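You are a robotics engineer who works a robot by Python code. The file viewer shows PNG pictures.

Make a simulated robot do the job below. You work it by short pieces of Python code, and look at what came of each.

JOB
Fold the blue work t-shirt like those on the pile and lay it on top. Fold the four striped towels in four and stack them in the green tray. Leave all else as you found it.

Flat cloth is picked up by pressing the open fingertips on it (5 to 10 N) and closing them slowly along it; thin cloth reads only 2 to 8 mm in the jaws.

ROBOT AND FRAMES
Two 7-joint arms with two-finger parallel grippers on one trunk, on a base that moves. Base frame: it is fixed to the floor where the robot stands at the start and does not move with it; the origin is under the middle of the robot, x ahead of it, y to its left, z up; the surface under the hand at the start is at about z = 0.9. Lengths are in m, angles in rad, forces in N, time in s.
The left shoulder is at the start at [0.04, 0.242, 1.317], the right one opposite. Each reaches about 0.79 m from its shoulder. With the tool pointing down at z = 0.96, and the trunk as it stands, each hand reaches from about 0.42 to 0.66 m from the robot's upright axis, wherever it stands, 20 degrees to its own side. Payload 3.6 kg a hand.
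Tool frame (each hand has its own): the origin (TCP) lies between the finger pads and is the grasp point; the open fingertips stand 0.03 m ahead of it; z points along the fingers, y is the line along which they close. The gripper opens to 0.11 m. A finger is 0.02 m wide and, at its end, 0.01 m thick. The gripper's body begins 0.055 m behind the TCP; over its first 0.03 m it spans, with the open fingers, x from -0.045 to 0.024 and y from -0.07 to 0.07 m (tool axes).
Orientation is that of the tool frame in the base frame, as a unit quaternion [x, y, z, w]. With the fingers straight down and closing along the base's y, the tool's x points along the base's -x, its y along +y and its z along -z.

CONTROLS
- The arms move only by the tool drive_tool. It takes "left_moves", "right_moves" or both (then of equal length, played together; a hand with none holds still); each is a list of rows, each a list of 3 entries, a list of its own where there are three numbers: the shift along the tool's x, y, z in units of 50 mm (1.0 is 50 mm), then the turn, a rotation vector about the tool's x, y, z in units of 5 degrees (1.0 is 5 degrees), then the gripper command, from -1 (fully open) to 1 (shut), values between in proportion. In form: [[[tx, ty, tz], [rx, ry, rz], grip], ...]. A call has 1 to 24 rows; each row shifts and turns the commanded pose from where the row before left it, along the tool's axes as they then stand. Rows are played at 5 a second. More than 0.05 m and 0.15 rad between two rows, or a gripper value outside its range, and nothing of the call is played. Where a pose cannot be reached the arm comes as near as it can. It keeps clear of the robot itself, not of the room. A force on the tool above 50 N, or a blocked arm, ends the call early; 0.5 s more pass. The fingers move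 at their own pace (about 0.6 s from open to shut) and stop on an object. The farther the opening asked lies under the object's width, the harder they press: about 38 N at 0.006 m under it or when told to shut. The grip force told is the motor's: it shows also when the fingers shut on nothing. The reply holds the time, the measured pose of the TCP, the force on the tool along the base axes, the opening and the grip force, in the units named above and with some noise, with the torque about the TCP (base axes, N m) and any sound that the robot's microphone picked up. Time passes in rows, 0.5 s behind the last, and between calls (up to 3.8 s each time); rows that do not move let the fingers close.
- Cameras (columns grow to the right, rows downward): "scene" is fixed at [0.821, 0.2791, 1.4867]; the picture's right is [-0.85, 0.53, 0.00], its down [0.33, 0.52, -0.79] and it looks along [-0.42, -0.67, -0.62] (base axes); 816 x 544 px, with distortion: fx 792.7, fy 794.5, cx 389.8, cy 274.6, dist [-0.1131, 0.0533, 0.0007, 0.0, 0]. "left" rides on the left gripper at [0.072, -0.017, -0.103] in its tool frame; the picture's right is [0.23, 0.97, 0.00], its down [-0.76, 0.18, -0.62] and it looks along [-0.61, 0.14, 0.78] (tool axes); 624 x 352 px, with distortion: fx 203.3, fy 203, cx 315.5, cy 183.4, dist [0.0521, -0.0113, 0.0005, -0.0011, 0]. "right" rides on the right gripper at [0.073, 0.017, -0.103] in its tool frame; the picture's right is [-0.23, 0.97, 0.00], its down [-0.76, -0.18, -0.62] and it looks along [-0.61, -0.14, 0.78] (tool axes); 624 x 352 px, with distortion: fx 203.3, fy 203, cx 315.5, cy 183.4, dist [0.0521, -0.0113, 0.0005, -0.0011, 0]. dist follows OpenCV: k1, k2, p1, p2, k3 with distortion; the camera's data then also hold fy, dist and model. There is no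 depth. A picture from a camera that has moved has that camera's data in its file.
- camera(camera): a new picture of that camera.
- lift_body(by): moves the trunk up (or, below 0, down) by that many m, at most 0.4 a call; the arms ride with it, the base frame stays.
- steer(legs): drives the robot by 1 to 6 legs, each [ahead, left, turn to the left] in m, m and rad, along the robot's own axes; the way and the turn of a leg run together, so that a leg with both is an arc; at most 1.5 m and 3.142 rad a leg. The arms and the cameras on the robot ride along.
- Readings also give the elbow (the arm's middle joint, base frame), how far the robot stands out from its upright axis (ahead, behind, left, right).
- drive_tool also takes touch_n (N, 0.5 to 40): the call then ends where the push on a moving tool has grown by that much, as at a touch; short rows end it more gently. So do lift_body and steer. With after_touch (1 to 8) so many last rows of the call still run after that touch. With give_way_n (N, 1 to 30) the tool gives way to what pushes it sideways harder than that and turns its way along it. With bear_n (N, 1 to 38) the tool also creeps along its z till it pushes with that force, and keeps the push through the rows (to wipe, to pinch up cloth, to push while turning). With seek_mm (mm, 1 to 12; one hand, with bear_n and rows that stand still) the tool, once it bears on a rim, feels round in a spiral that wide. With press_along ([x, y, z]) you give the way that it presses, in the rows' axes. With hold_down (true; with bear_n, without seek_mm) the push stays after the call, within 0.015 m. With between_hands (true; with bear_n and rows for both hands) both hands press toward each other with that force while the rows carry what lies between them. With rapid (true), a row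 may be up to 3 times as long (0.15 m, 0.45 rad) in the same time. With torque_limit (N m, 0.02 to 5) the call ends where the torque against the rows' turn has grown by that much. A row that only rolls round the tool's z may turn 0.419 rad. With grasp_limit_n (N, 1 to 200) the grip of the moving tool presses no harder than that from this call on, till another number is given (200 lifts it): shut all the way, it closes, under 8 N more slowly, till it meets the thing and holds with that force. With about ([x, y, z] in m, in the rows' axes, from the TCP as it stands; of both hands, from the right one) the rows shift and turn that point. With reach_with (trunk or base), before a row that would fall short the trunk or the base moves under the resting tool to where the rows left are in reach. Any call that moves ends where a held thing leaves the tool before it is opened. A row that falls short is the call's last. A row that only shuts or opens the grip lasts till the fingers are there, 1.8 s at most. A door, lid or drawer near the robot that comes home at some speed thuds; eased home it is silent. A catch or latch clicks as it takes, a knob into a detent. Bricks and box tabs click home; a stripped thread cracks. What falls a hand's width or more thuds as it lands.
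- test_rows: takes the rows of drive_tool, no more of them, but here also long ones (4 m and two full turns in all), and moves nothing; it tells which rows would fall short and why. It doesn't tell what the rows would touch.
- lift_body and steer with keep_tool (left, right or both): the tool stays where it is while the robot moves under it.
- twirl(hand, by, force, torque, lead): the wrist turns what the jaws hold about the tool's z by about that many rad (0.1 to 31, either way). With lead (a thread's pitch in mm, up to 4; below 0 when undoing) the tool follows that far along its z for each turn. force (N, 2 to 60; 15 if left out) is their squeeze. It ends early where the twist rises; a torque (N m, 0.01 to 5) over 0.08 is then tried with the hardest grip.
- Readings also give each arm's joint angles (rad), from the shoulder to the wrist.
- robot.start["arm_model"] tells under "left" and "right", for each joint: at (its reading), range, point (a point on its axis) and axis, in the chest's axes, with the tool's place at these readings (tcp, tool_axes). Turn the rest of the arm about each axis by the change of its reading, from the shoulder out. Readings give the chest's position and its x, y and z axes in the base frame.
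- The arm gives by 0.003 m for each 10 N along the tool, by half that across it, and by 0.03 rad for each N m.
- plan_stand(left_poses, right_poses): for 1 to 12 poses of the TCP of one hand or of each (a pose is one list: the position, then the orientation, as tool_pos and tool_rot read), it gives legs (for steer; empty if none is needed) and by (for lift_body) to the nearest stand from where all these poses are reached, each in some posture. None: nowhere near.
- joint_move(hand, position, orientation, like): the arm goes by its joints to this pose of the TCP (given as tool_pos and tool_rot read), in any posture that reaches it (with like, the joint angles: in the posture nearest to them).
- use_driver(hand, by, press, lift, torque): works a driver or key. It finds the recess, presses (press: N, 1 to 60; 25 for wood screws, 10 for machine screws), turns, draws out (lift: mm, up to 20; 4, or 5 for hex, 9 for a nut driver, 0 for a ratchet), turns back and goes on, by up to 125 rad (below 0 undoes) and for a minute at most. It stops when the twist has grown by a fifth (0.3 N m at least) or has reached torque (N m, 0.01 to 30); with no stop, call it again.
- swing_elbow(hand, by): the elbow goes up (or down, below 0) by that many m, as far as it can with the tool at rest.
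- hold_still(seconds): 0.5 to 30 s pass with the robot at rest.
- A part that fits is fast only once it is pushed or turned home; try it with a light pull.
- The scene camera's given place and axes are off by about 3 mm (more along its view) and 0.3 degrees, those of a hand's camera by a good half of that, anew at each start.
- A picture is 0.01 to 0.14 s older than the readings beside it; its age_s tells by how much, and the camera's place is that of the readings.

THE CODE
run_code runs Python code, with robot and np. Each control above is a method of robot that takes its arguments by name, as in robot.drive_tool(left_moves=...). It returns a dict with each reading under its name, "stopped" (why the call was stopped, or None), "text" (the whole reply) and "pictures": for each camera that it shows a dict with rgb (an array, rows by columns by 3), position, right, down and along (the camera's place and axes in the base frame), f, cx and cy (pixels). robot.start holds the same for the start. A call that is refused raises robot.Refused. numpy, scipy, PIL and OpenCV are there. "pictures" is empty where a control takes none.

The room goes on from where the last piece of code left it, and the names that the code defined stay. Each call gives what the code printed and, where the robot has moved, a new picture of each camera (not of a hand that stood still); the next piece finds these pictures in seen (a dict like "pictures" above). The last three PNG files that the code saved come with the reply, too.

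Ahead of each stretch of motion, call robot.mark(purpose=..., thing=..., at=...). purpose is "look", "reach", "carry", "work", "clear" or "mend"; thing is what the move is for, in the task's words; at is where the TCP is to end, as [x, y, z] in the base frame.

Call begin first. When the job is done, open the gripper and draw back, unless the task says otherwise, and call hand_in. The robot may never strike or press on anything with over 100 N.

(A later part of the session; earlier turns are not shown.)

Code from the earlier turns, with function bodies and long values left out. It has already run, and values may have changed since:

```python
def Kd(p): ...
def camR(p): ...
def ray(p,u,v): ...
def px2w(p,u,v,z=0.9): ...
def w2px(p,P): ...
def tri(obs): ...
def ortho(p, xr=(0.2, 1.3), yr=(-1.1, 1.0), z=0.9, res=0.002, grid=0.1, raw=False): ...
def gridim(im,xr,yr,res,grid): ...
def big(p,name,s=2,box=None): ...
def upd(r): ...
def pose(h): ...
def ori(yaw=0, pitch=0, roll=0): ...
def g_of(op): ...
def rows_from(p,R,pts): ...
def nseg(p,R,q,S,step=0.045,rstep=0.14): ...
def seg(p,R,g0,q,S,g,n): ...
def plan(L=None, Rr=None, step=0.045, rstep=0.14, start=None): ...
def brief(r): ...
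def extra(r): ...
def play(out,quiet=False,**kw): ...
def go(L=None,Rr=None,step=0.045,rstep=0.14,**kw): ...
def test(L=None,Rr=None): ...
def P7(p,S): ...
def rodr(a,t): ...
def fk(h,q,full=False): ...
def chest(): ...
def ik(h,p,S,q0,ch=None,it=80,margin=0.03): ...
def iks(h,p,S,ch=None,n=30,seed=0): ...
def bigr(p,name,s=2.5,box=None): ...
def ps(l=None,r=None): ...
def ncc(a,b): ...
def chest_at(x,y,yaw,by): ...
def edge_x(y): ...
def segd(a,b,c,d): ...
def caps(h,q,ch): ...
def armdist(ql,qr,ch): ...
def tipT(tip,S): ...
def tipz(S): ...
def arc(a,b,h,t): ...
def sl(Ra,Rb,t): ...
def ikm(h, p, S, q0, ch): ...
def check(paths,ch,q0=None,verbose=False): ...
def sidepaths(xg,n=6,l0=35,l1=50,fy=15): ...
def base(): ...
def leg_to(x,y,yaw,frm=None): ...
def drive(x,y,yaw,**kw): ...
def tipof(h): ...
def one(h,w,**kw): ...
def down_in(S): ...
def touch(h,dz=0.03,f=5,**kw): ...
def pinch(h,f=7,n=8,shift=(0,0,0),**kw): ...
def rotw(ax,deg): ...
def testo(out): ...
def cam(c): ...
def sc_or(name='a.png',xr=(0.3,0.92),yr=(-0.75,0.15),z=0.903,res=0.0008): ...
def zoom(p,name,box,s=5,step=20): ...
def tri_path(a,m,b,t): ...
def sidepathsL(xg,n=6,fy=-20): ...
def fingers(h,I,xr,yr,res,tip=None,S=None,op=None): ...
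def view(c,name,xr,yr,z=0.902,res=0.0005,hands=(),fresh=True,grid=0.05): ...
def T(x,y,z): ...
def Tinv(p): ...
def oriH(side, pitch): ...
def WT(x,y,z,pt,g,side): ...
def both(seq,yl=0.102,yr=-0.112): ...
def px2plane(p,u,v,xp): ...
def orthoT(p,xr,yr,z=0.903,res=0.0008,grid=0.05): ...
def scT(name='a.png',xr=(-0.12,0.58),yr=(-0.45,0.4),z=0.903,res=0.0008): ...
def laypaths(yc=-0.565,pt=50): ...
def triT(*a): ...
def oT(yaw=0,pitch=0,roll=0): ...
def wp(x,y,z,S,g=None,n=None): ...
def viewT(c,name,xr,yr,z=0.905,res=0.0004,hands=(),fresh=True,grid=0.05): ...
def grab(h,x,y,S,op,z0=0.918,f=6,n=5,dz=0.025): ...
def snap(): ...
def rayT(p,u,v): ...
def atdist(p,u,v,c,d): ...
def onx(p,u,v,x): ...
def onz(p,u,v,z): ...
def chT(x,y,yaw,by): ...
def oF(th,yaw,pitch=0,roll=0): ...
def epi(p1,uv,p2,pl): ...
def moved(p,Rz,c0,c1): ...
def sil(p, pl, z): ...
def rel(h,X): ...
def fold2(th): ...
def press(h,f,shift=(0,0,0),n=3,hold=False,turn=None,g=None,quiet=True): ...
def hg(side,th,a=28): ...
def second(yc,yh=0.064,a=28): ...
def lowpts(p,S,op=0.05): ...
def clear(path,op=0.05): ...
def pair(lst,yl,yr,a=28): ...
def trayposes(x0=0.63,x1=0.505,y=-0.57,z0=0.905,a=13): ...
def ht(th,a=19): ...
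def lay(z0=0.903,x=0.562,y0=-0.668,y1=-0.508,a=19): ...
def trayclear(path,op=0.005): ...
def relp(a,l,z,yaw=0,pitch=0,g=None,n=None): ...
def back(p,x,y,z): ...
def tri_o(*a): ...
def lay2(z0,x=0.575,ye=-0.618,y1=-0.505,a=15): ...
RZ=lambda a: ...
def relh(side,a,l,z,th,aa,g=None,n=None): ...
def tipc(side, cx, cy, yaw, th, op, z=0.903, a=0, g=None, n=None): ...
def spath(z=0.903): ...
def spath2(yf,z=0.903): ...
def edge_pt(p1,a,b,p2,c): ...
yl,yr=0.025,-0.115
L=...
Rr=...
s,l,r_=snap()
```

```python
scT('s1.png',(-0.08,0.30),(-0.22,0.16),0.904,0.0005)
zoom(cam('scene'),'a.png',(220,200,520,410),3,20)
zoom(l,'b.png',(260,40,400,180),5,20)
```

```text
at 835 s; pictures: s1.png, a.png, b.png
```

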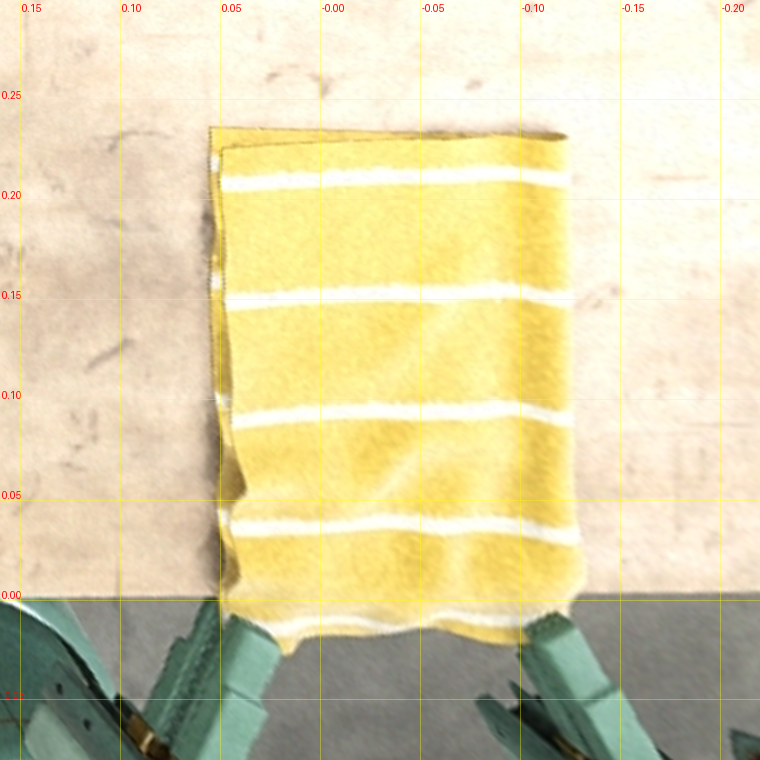

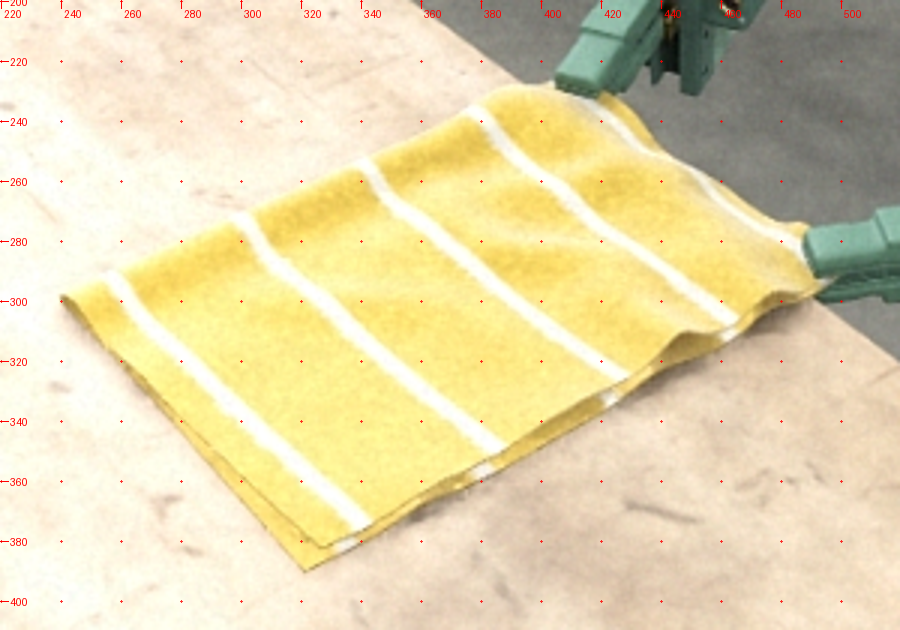

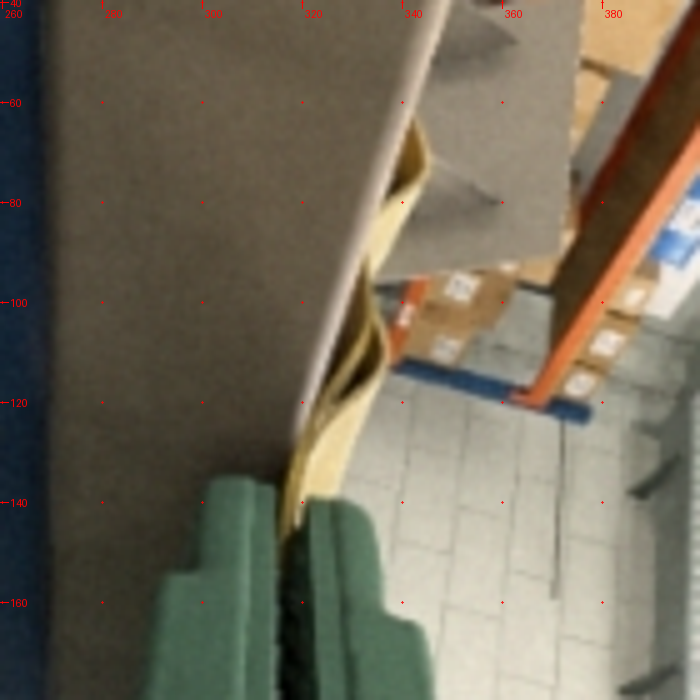

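```python
robot.mark(purpose='work',thing='yellow striped towel (second fold)',at=[float(v) for v in tipT(T(0.071,yr+0.008,0.922),hg(-1,-22))])
L,Rr=pair([(-0.02,0,0.918,76),(-0.045,0,0.965,45),(-0.062,0,1.005,18),(-0.086,0,1.02,12,None,2)],yl,yr)
t=test(L,Rr)
if 'every row' in t['text']:
    go(L,Rr)
    print(Tinv(tipof('left')), Tinv(tipof('right')))
    viewT('left','a.png',(-0.1,0.2),(-0.2,0.15),0.903,0.0005)
    viewT('right','b.png',(-0.1,0.2),(-0.22,0.13),0.903,0.0005)
    zoom(cam('scene'),'c.png',(330,100,630,380),3,20)
```

```text
every row is in reach
  | left joints allow a turn about the tool's z of: [3.665, -2.618] | right joints allow a turn about the tool's z of: [2.618, -3.316]
t=837.4 stopped=None
 left p=[ 0.259 -0.274  1.046] F=[-0.2  0.2 -0.6] open=0.0029 gf=6.1
 right p=[ 0.274 -0.441  1.046] F=[0.1 0.1 0.3] open=0.0025 gf=38.1
[-0.085  0.025  1.02 ] [-0.085 -0.115  1.02 ]
at 837 s; pictures: scene, right, left, a.png, b.png, c.png
```

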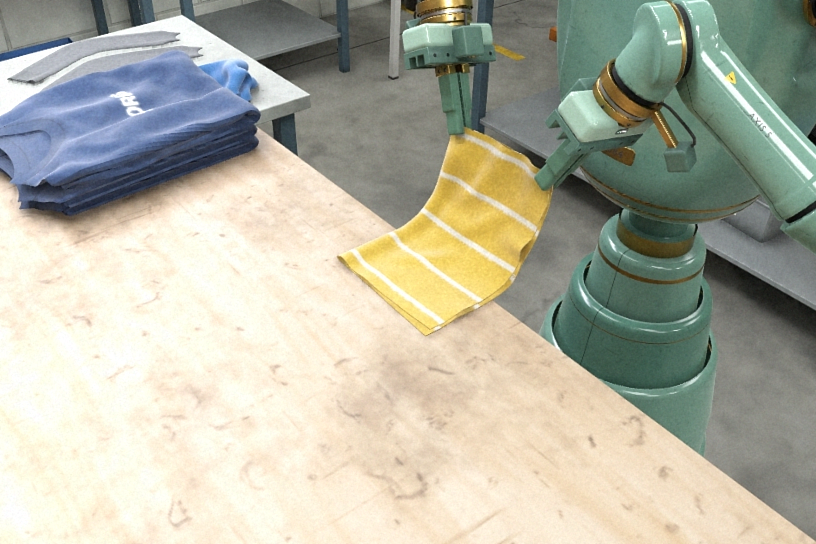

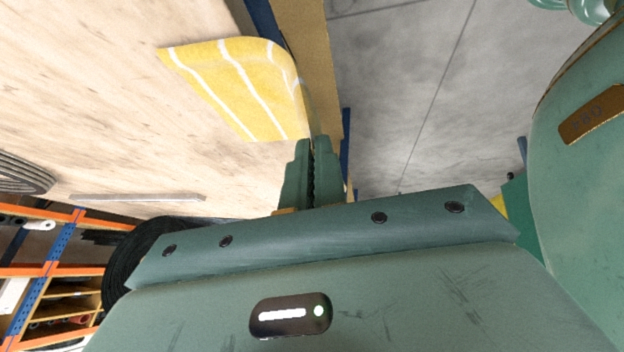

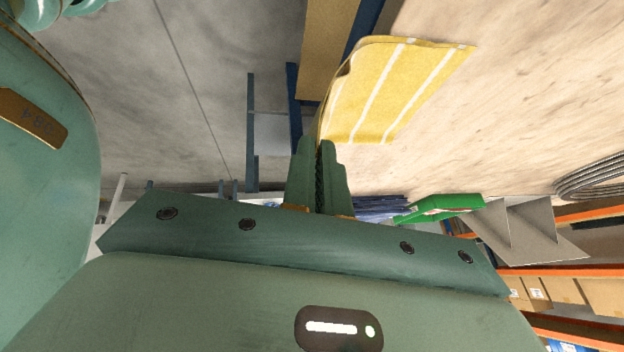

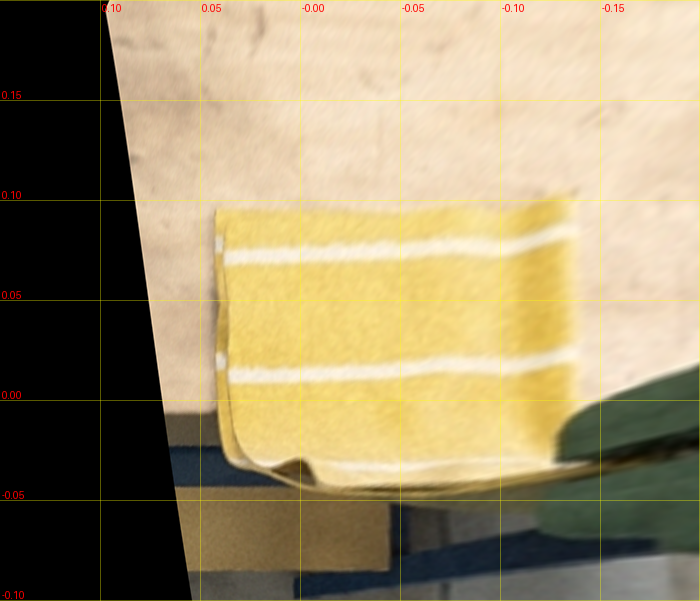

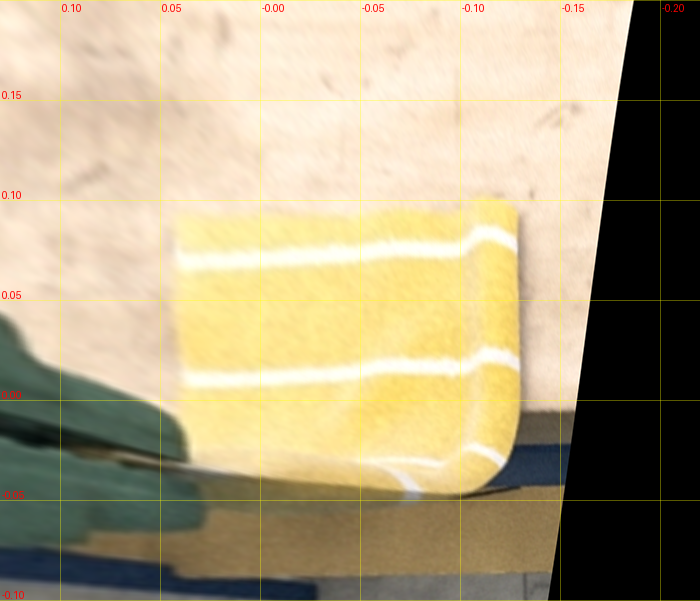

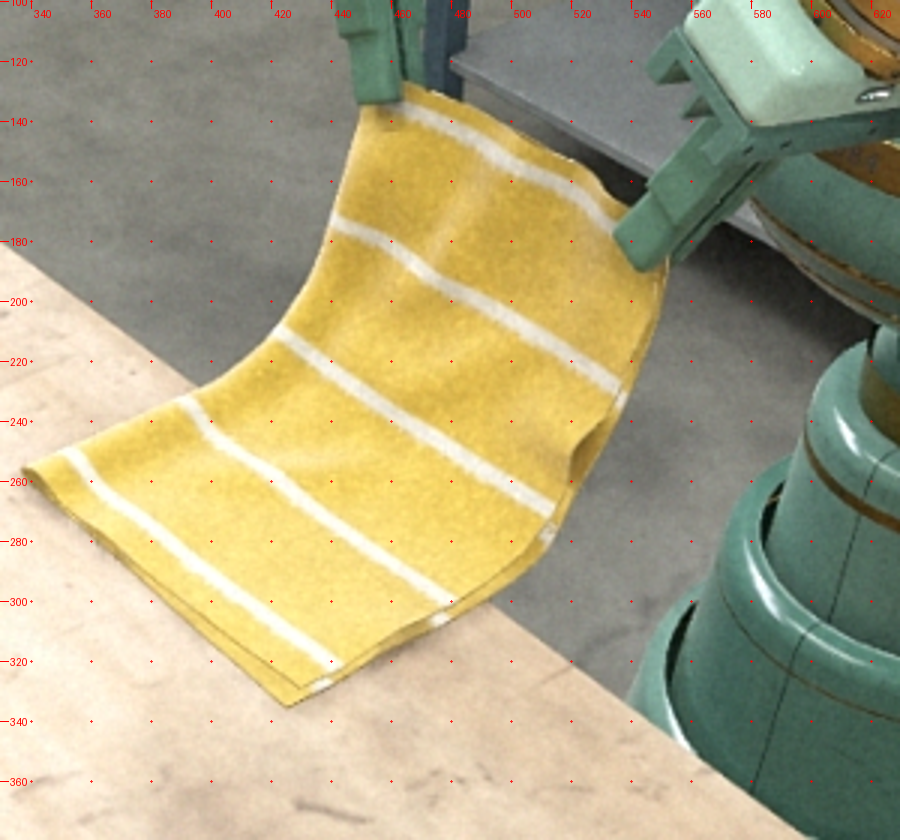

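```python
L,Rr=pair([(-0.035,0.001,1.02,2,None,2),(0.033,0.002,0.984,-10,None,3),(0.071,0.003,0.922,-22,None,4)],yl,yr)
t=test(L,Rr)
if 'every row' in t['text']:
    go(L,Rr)
    print(Tinv(tipof('left')), Tinv(tipof('right')))
    viewT('left','a.png',(-0.08,0.16),(-0.16,0.12),0.905,0.0004,hands=('left',))
    viewT('right','b.png',(-0.08,0.16),(-0.2,0.08),0.905,0.0004,hands=('right',))
    zoom(cam('scene'),'c.png',(300,160,560,380),3.5,20)
```

```text
every row is in reach
  | left joints allow a turn about the tool's z of: [2.967, -3.665] | right joints allow a turn about the tool's z of: [3.491, -2.793]
t=840.3 stopped=None
 left p=[ 0.43  -0.256  0.945] F=[-0.1  0.  -0.2] open=0.0029 gf=6.4
 right p=[ 0.445 -0.423  0.946] F=[-0.2  0.4  0.2] open=0.0025 gf=37.9
[0.071 0.028 0.921] [ 0.071 -0.112  0.921]
at 840 s; pictures: scene, right, left, a.png, b.png, c.png
```

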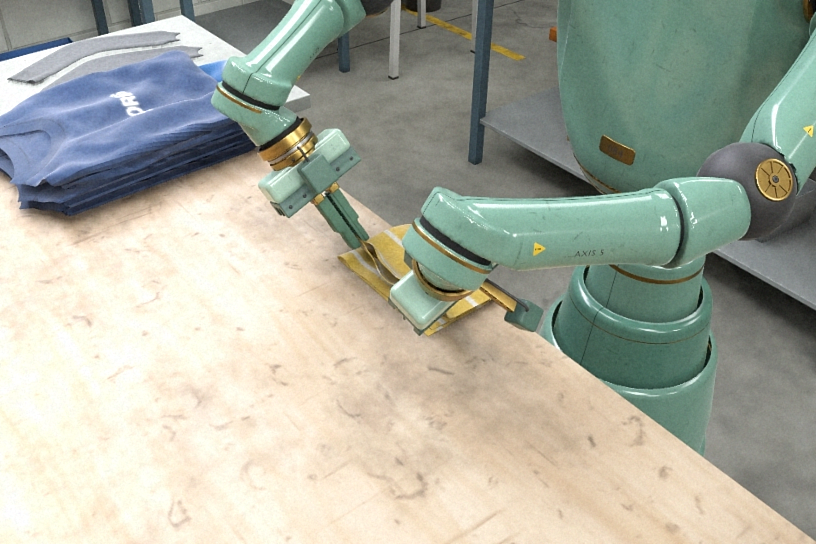

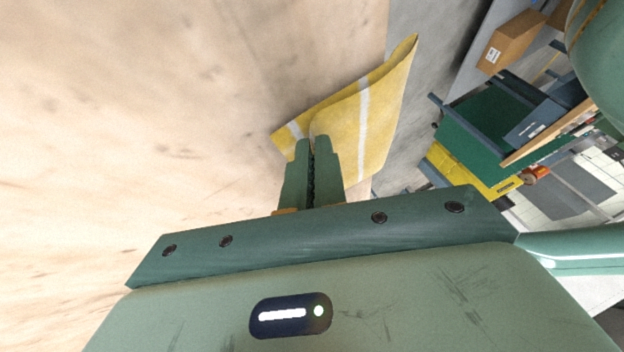

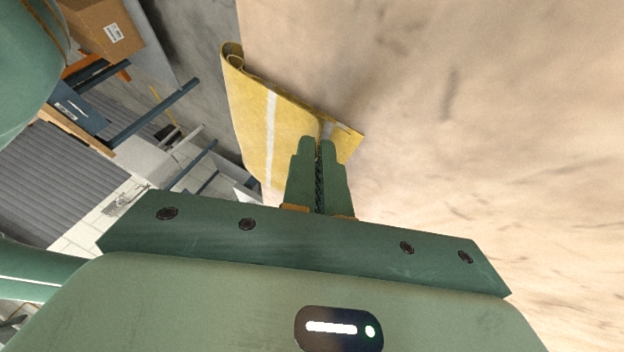

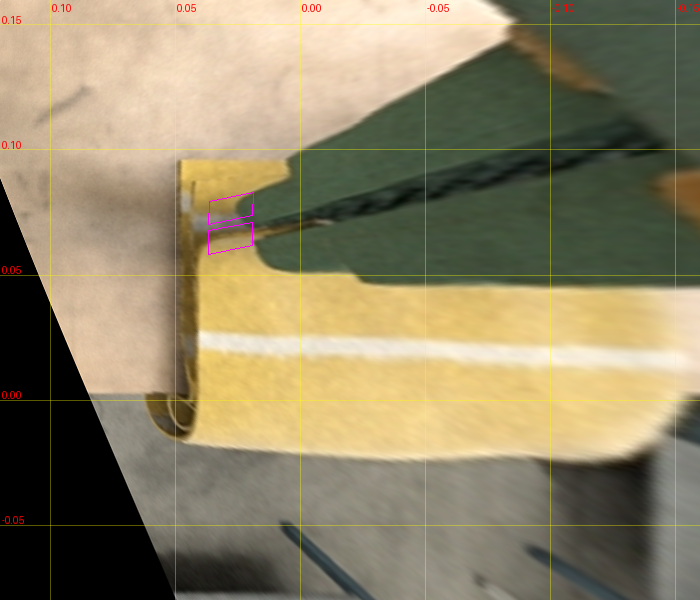

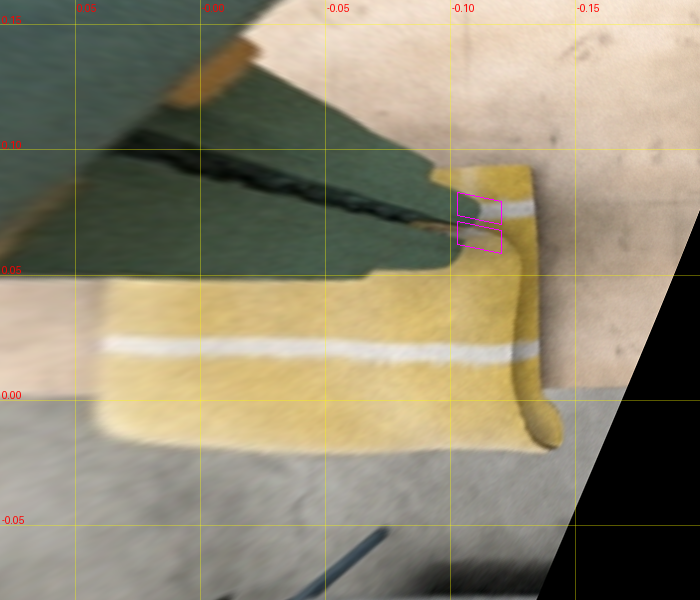

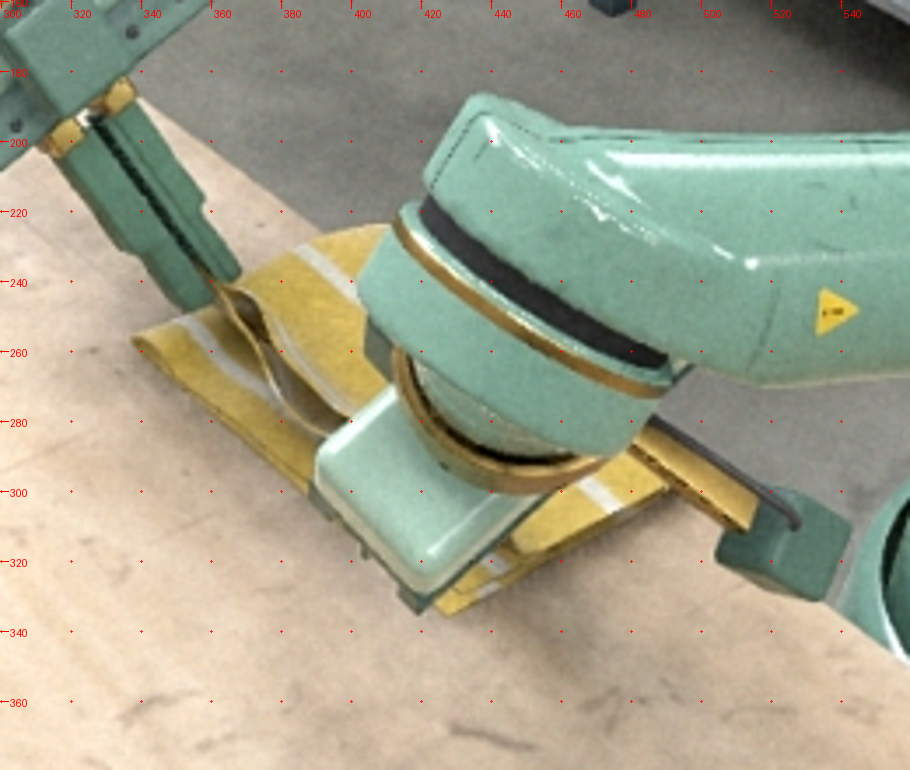

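```python
robot.mark(purpose='clear',thing='yellow striped towel (let go after second fold)',at=[float(v) for v in tipT(T(0.06,-0.112,1.02),hg(-1,5,16))])
L,Rr=pair([(0.073,0.003,0.922,-22,g_of(0.016),2),(0.090,0.003,0.921,-16,None,2),(0.114,0.003,0.920,-10,None,2)],yl,yr)
L+=[wp(0.118,0.05,0.965,hg(1,-5,24)),wp(0.08,0.14,1.03,hg(1,5,20))]
Rr+=[wp(0.112,-0.117,0.965,hg(-1,-5,22)),wp(0.06,-0.112,1.02,hg(-1,5,16))]
t=test(L,Rr)
if 'every row' in t['text']:
    go(L,Rr)
    print(Tinv(tipof('left')), Tinv(tipof('right')))
    viewT('left','a.png',(-0.08,0.16),(-0.18,0.12),0.908,0.0004)
    viewT('right','b.png',(-0.08,0.16),(-0.2,0.1),0.908,0.0004)
    zoom(cam('scene'),'c.png',(300,180,560,380),3.5,20)
```

```text
every row is in reach
  | left joints allow a turn about the tool's z of: [3.142, -3.316] | right joints allow a turn about the tool's z of: [3.665, -3.142]
t=843.0 stopped=None
 left p=[ 0.416 -0.149  1.059] F=[ 0.1  0.  -0.5] open=0.0160 gf=0.0
 right p=[ 0.421 -0.42   1.048] F=[0.1 0.2 0.7] open=0.0155 gf=0.1
[0.079 0.14  1.03 ] [ 0.06  -0.112  1.02 ]
at 843 s; pictures: scene, right, left, a.png, b.png, c.png
```

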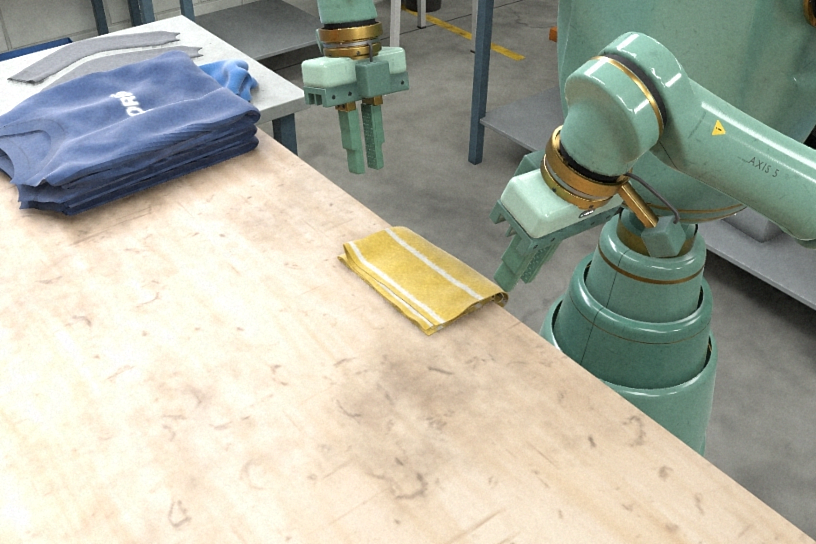

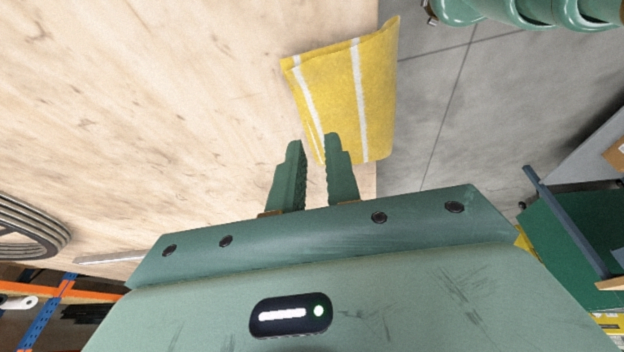

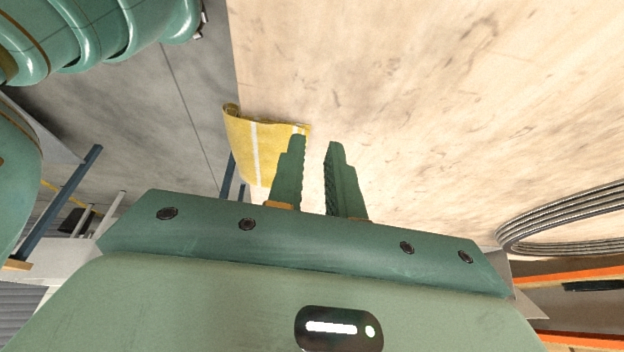

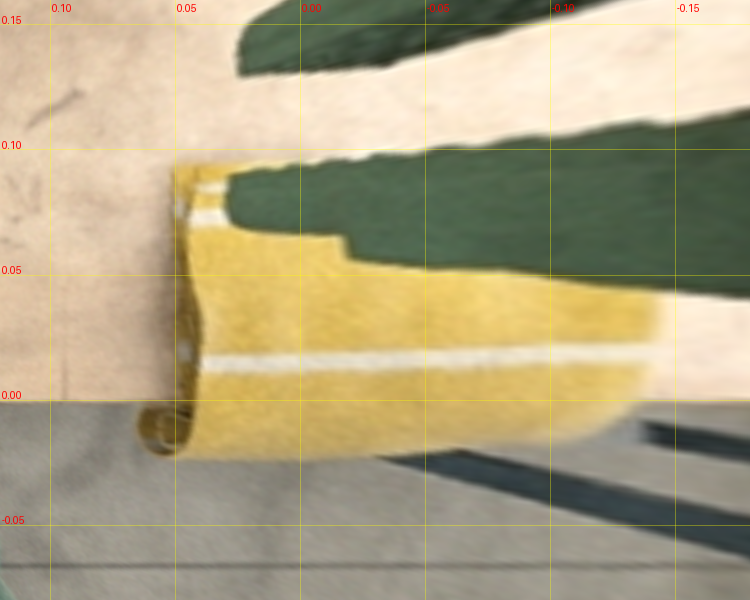

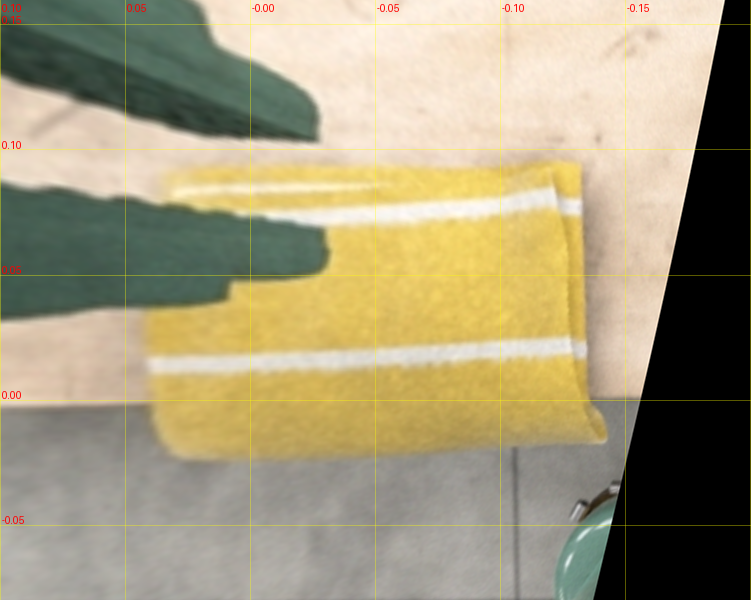

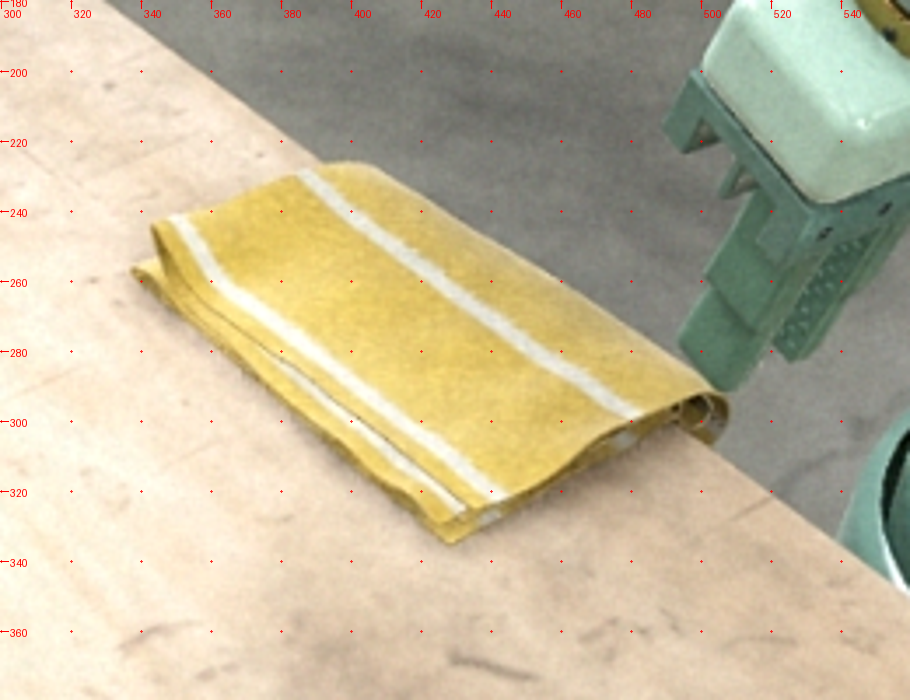

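```python
s,l,r_=snap()
zoom(l,'a.png',(210,90,320,160),8,10)
zoom(s,'b.png',(460,270,530,325),12,10)
zoom(r_,'c.png',(330,5,420,85),8,10)
```

```text
at 843 s; pictures: a.png, b.png, c.png
```

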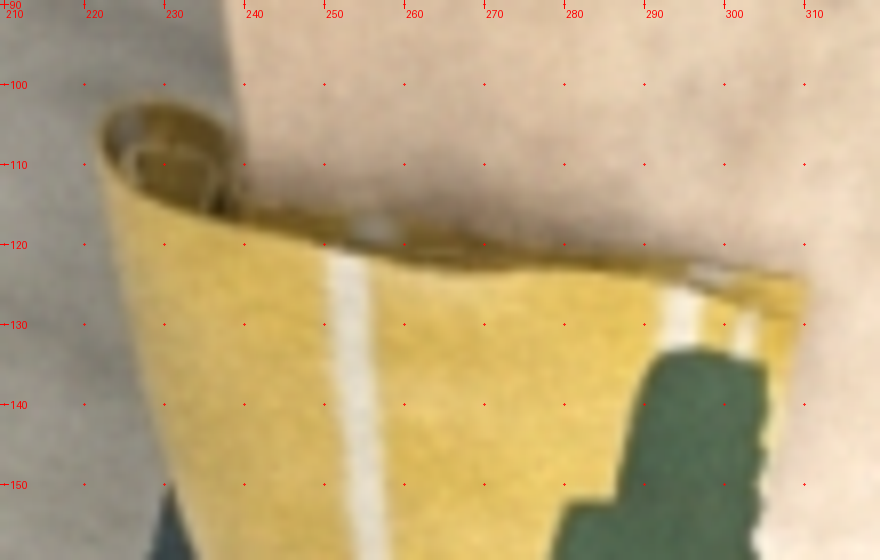

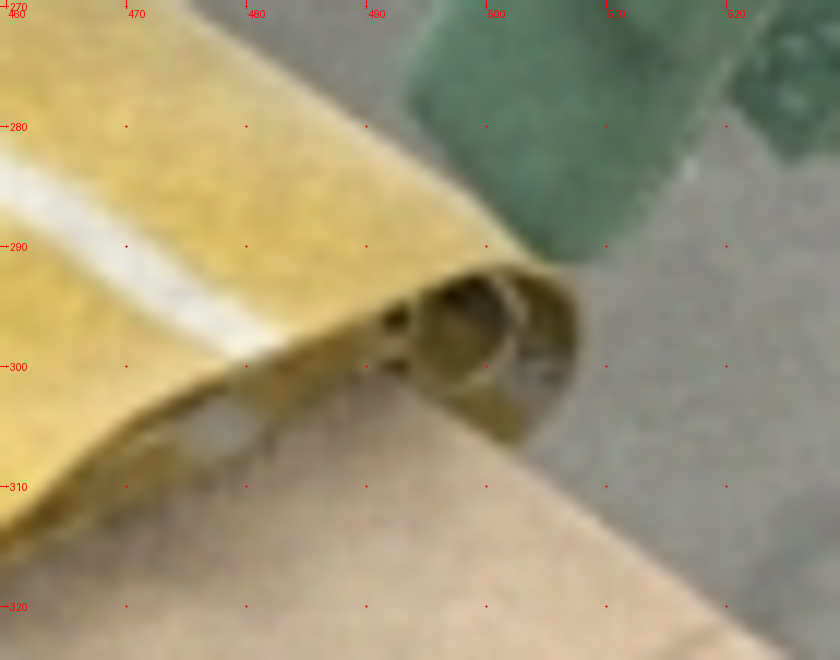

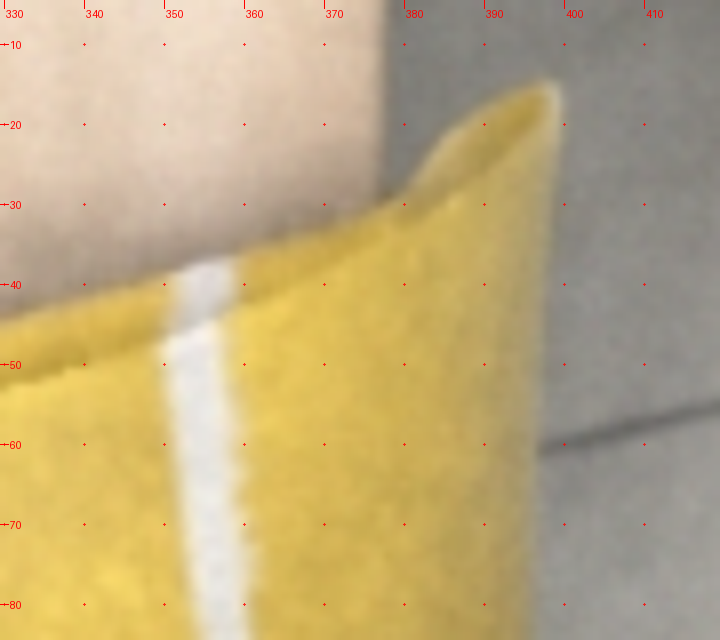

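```python
ym=-0.029
robot.mark(purpose='reach',thing='yellow striped towel (folded, by its fold)',at=[float(v) for v in tipT(T(-0.0095,ym,0.905),hg(-1,86,16))])
Rr=[wp(-0.03,ym-0.05,1.0,hg(-1,42,16),g_of(0.05)),wp(-0.068,ym-0.017,0.906,hg(-1,86,16),g_of(0.058))]
L=[wp(0.03,0.20,1.08,oT(-80,20)),wp(-0.02,0.24,1.10,oT(-70,20))]
t=test(L,Rr)
if 'every row' in t['text']:
    go(L,Rr)
    print(Tinv(tipof('left')), Tinv(tipof('right')))
    s,l,r_=snap()
    zoom(r_,'b.png',(220,20,420,200),4,20)
```

```text
every row is in reach
  | left joints allow a turn about the tool's z of: [3.84, -2.967] | right joints allow a turn about the tool's z of: [3.142, -4.887]
t=845.8 stopped=None
 left p=[ 0.308 -0.059  1.128] F=[ 0.   0.2 -0.6] open=0.0160 gf=0.1
 right p=[ 0.261 -0.367  0.909] F=[ 0.5 -0.2 -0.2] open=0.0585 gf=0.0
[-0.02  0.24  1.1 ] [-0.069 -0.045  0.907]
at 846 s; pictures: scene, right, left, b.png
```

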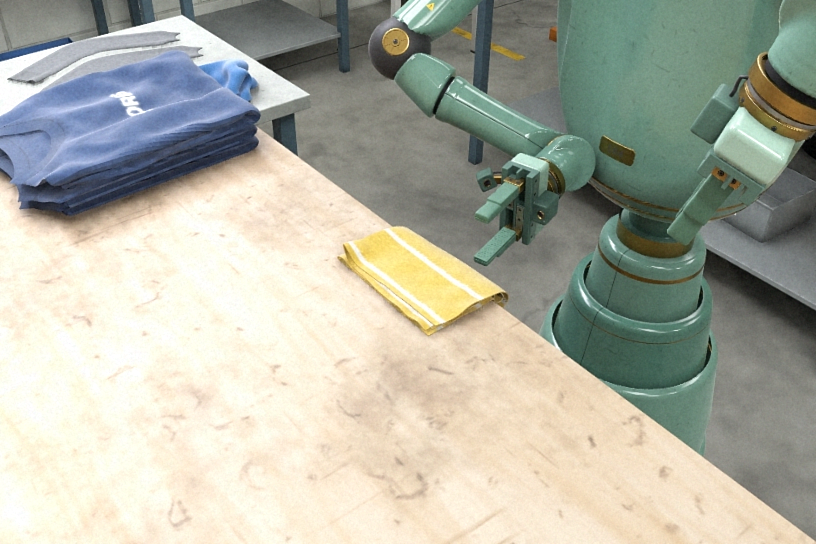

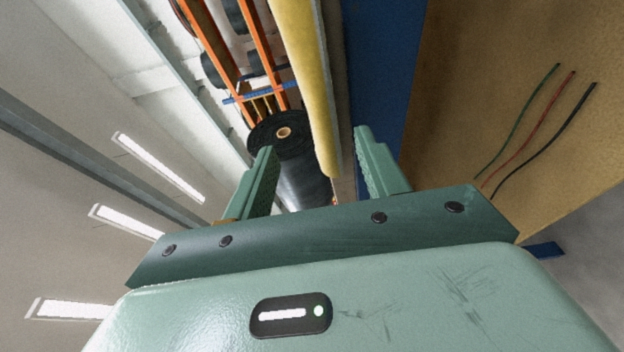

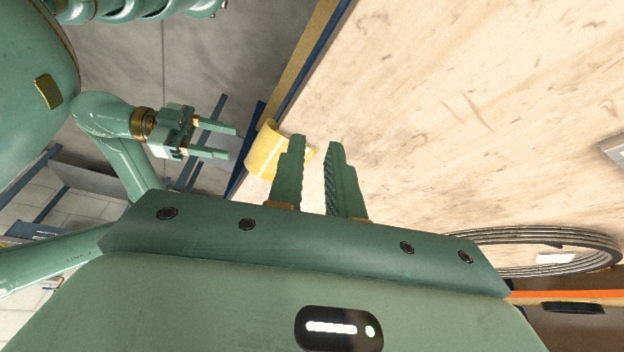

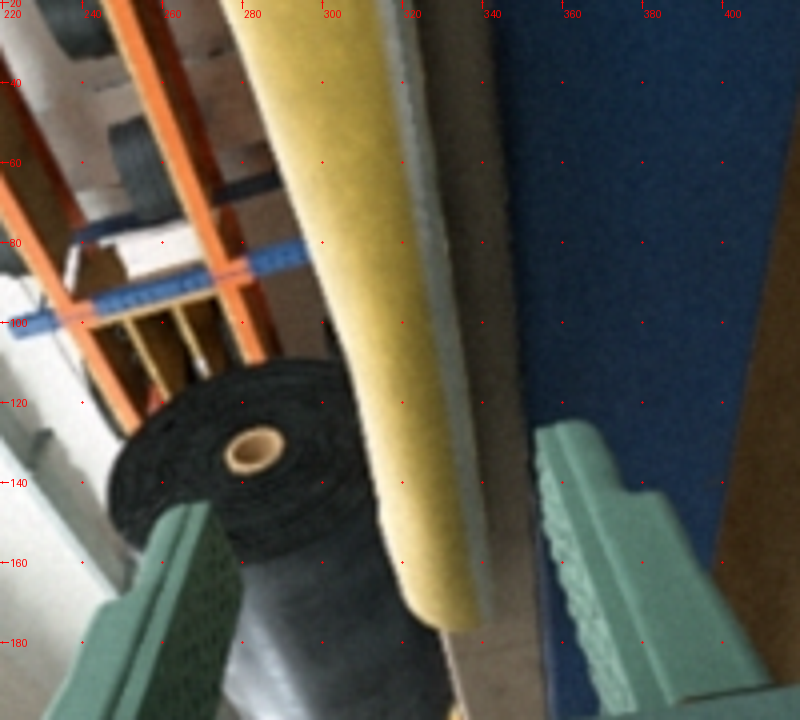

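```python
for u,v in [(304,100),(335,100),(312,130),(339,130)]: print((u,v),onx(r_,u,v,-0.015).round(4))
Rr=[wp(-0.035,ym-0.007,0.902,hg(-1,86,16),None,2),wp(-0.0095,ym,0.899,hg(-1,86,16),None,3),wp(-0.0095,ym,0.904,hg(-1,86,16),1,4),wp(-0.0095,ym,0.905,hg(-1,86,16),1,1)]
one('right',Rr)
print(Tinv(tipof('right')))
s,l,r_=snap()
zoom(s,'a.png',(320,180,560,360),4,20)
zoom(r_,'b.png',(240,40,400,200),5,20)
```

```text
(304, 100) [-0.015 -0.053  0.907]
(335, 100) [-0.015 -0.045  0.881]
(312, 130) [-0.015 -0.02   0.908]
(339, 130) [-0.015 -0.011  0.882]
  | right joints allow a turn about the tool's z of: [3.316, -4.712]
t=848.4 stopped=None
 left p=[ 0.308 -0.059  1.128] F=[-0.1  0.2 -0.4] open=0.0160 gf=0.0
 right p=[ 0.319 -0.346  0.907] F=[ 0.5 -0.3 -0.4] open=0.0148 gf=35.3
[-0.009 -0.029  0.905]
at 848 s; pictures: scene, right, a.png, b.png
```

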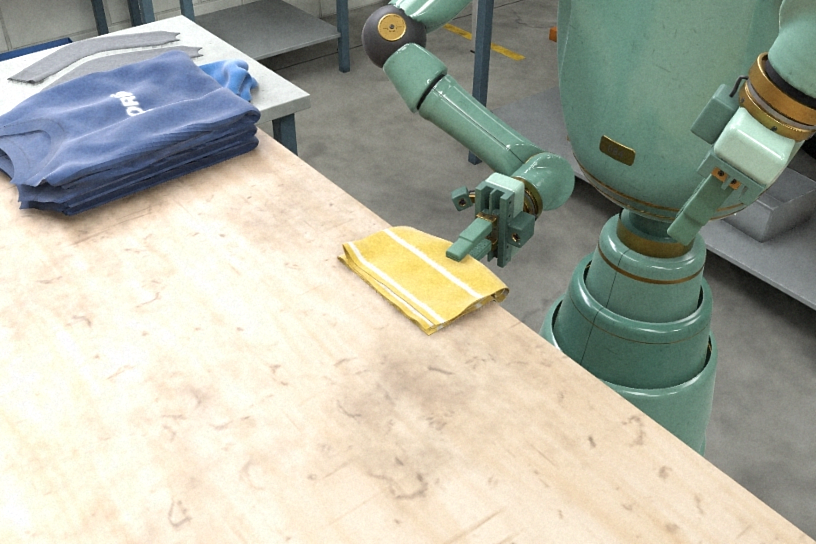

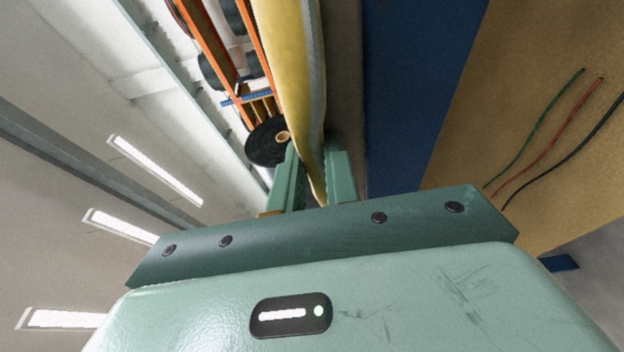

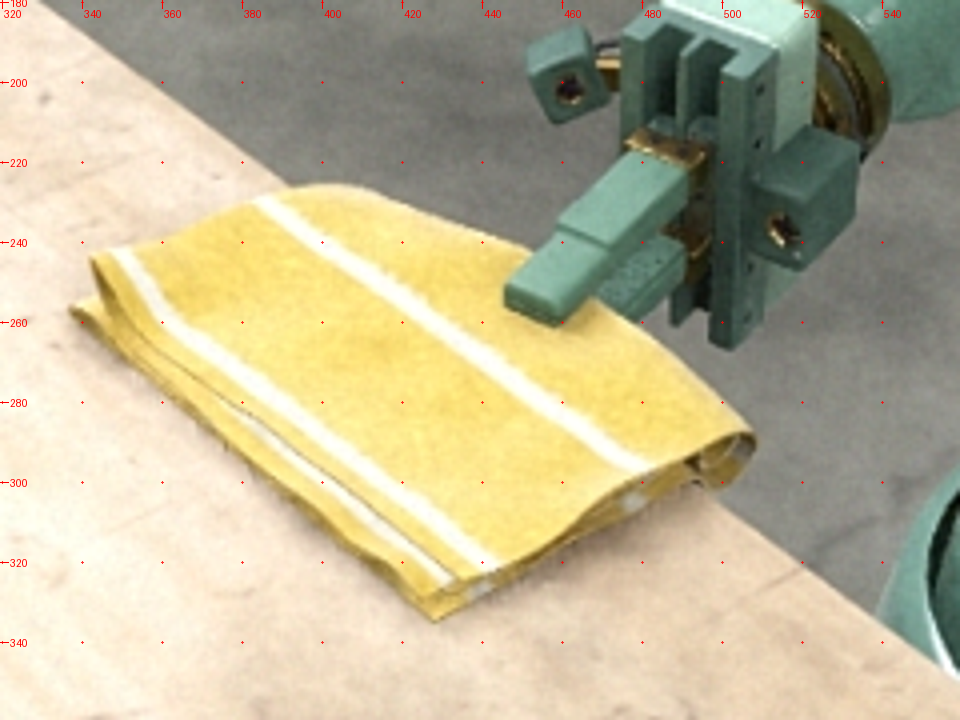

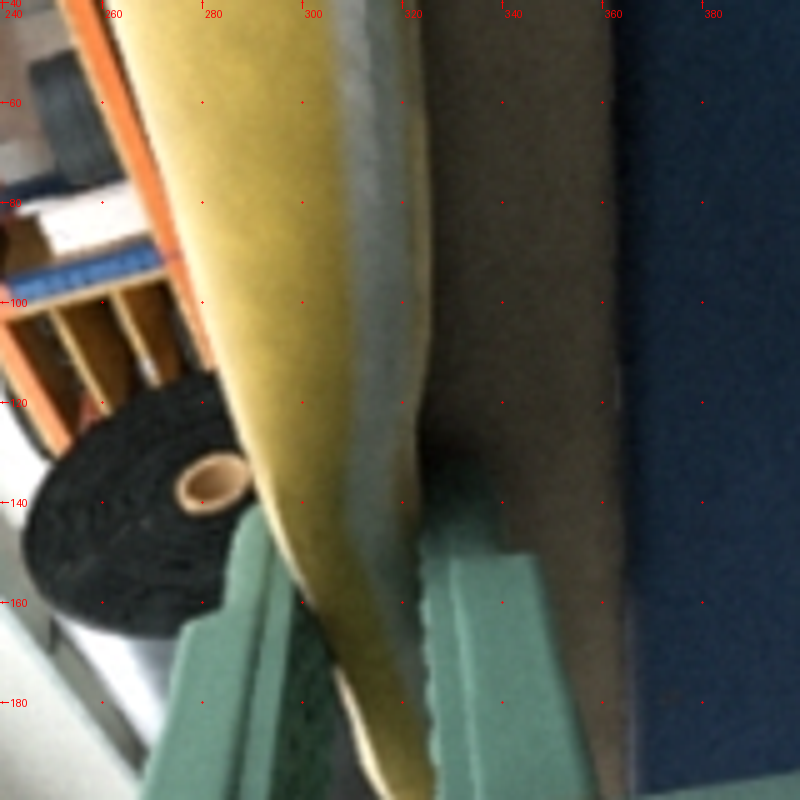

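```python
robot.mark(purpose='carry',thing='yellow striped towel (folded, to the green tray)',at=[float(v) for v in tipT(T(0.572,-0.503,0.956),ht(30,16))])
Rr=[wp(-0.010,ym,0.935,hg(-1,72,16),None,2),wp(-0.005,ym-0.008,1.01,hg(-1,35,13),None,4),wp(-0.015,-0.06,1.12,hg(-1,8,10),None,4)]
t=test(None,Rr)
if 'every row' in t['text']:
    one('right',Rr)
    print(Tinv(tipof('right')))
    s,l,r_=snap()
    zoom(s,'a.png',(320,0,620,260),3.5,20)
    zoom(l,'b.png',(120,60,330,220),4,20)
```

```text
every row is in reach
  | right joints allow a turn about the tool's z of: [3.491, -4.014]
t=851.1 stopped=None
 left p=[ 0.308 -0.059  1.128] F=[-0.1  0.  -0.4] open=0.0160 gf=0.0
 right p=[ 0.34  -0.371  1.149] F=[0.3 0.4 0.1] open=0.0031 gf=37.7
[-0.015 -0.06   1.12 ]
at 853 s; pictures: scene, right, a.png, b.png
```

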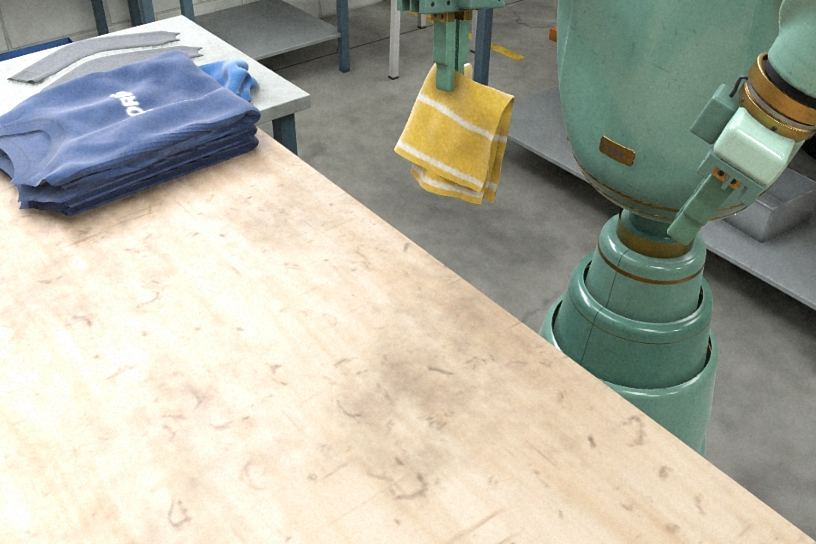

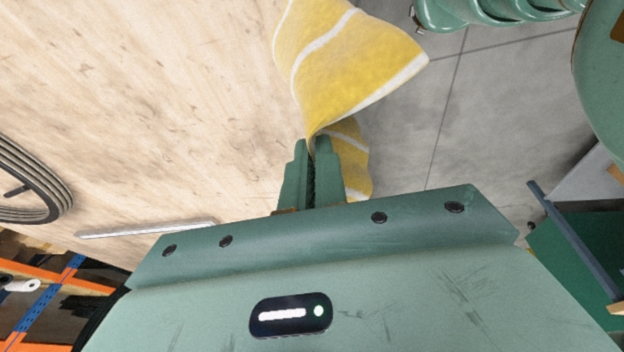

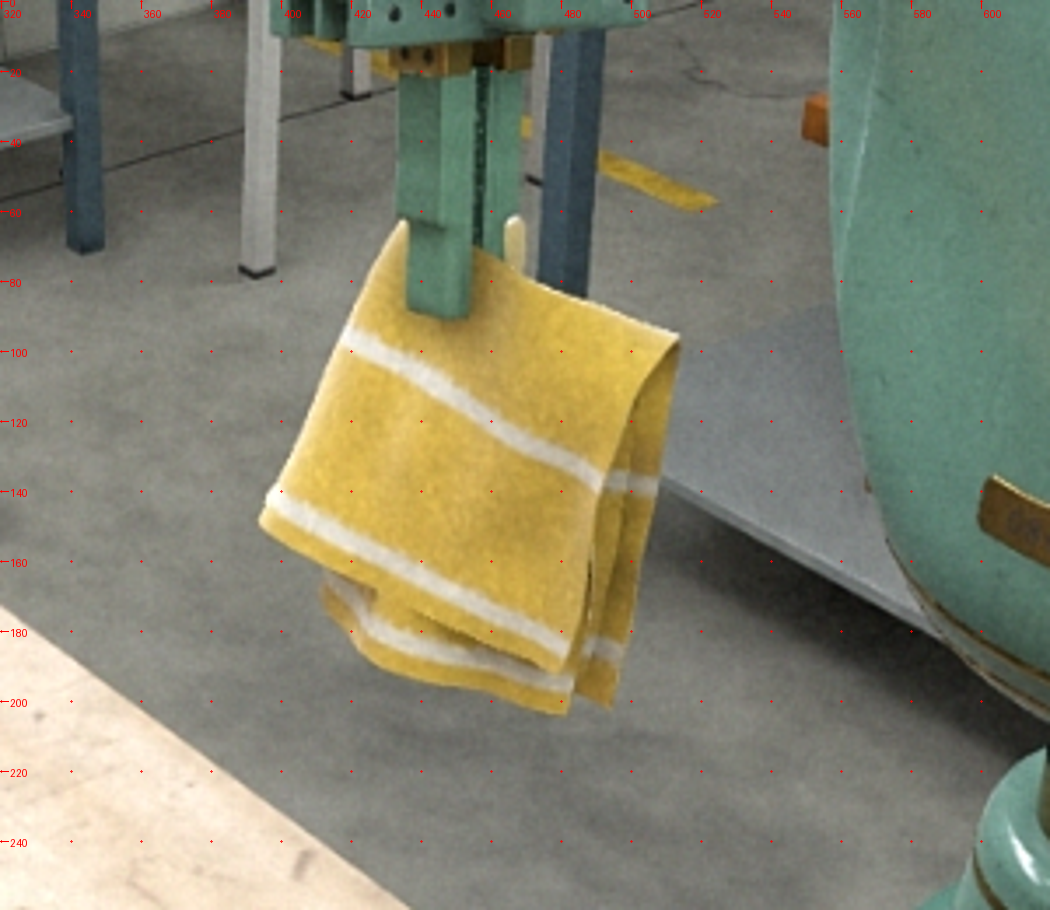

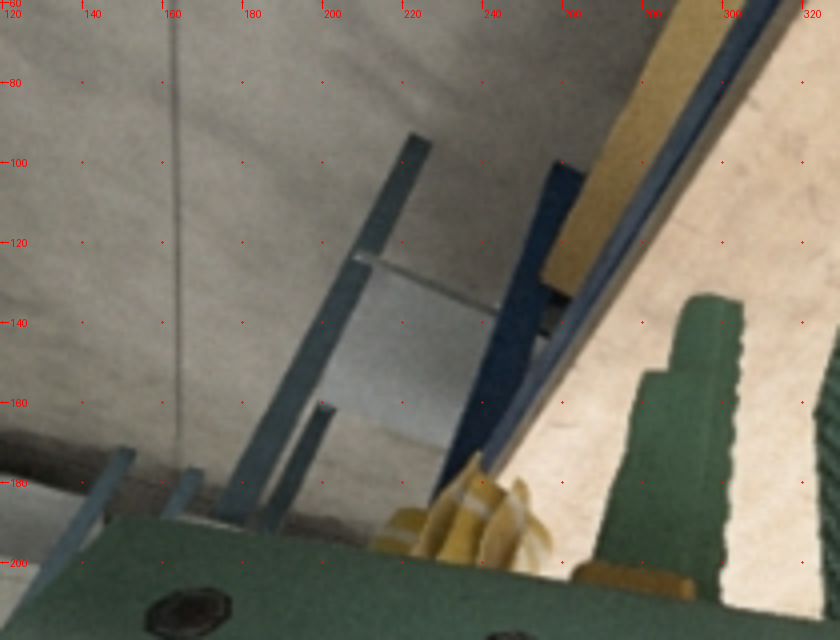

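```python
triT((s,466.5,62),(r_,429,58))
print(onz(r_,429,58,1.10),onz(r_,429,58,1.12),onz(r_,429,58,1.08))
zoom(r_,'a.png',(250,0,450,220),4,20)
```

```text
[-0.084 -0.106  1.116] [0.7 1.6]
[-0.088 -0.1    1.1  ] [-0.082 -0.108  1.12 ] [-0.094 -0.092  1.08 ]
at 853 s; pictures: a.png
```

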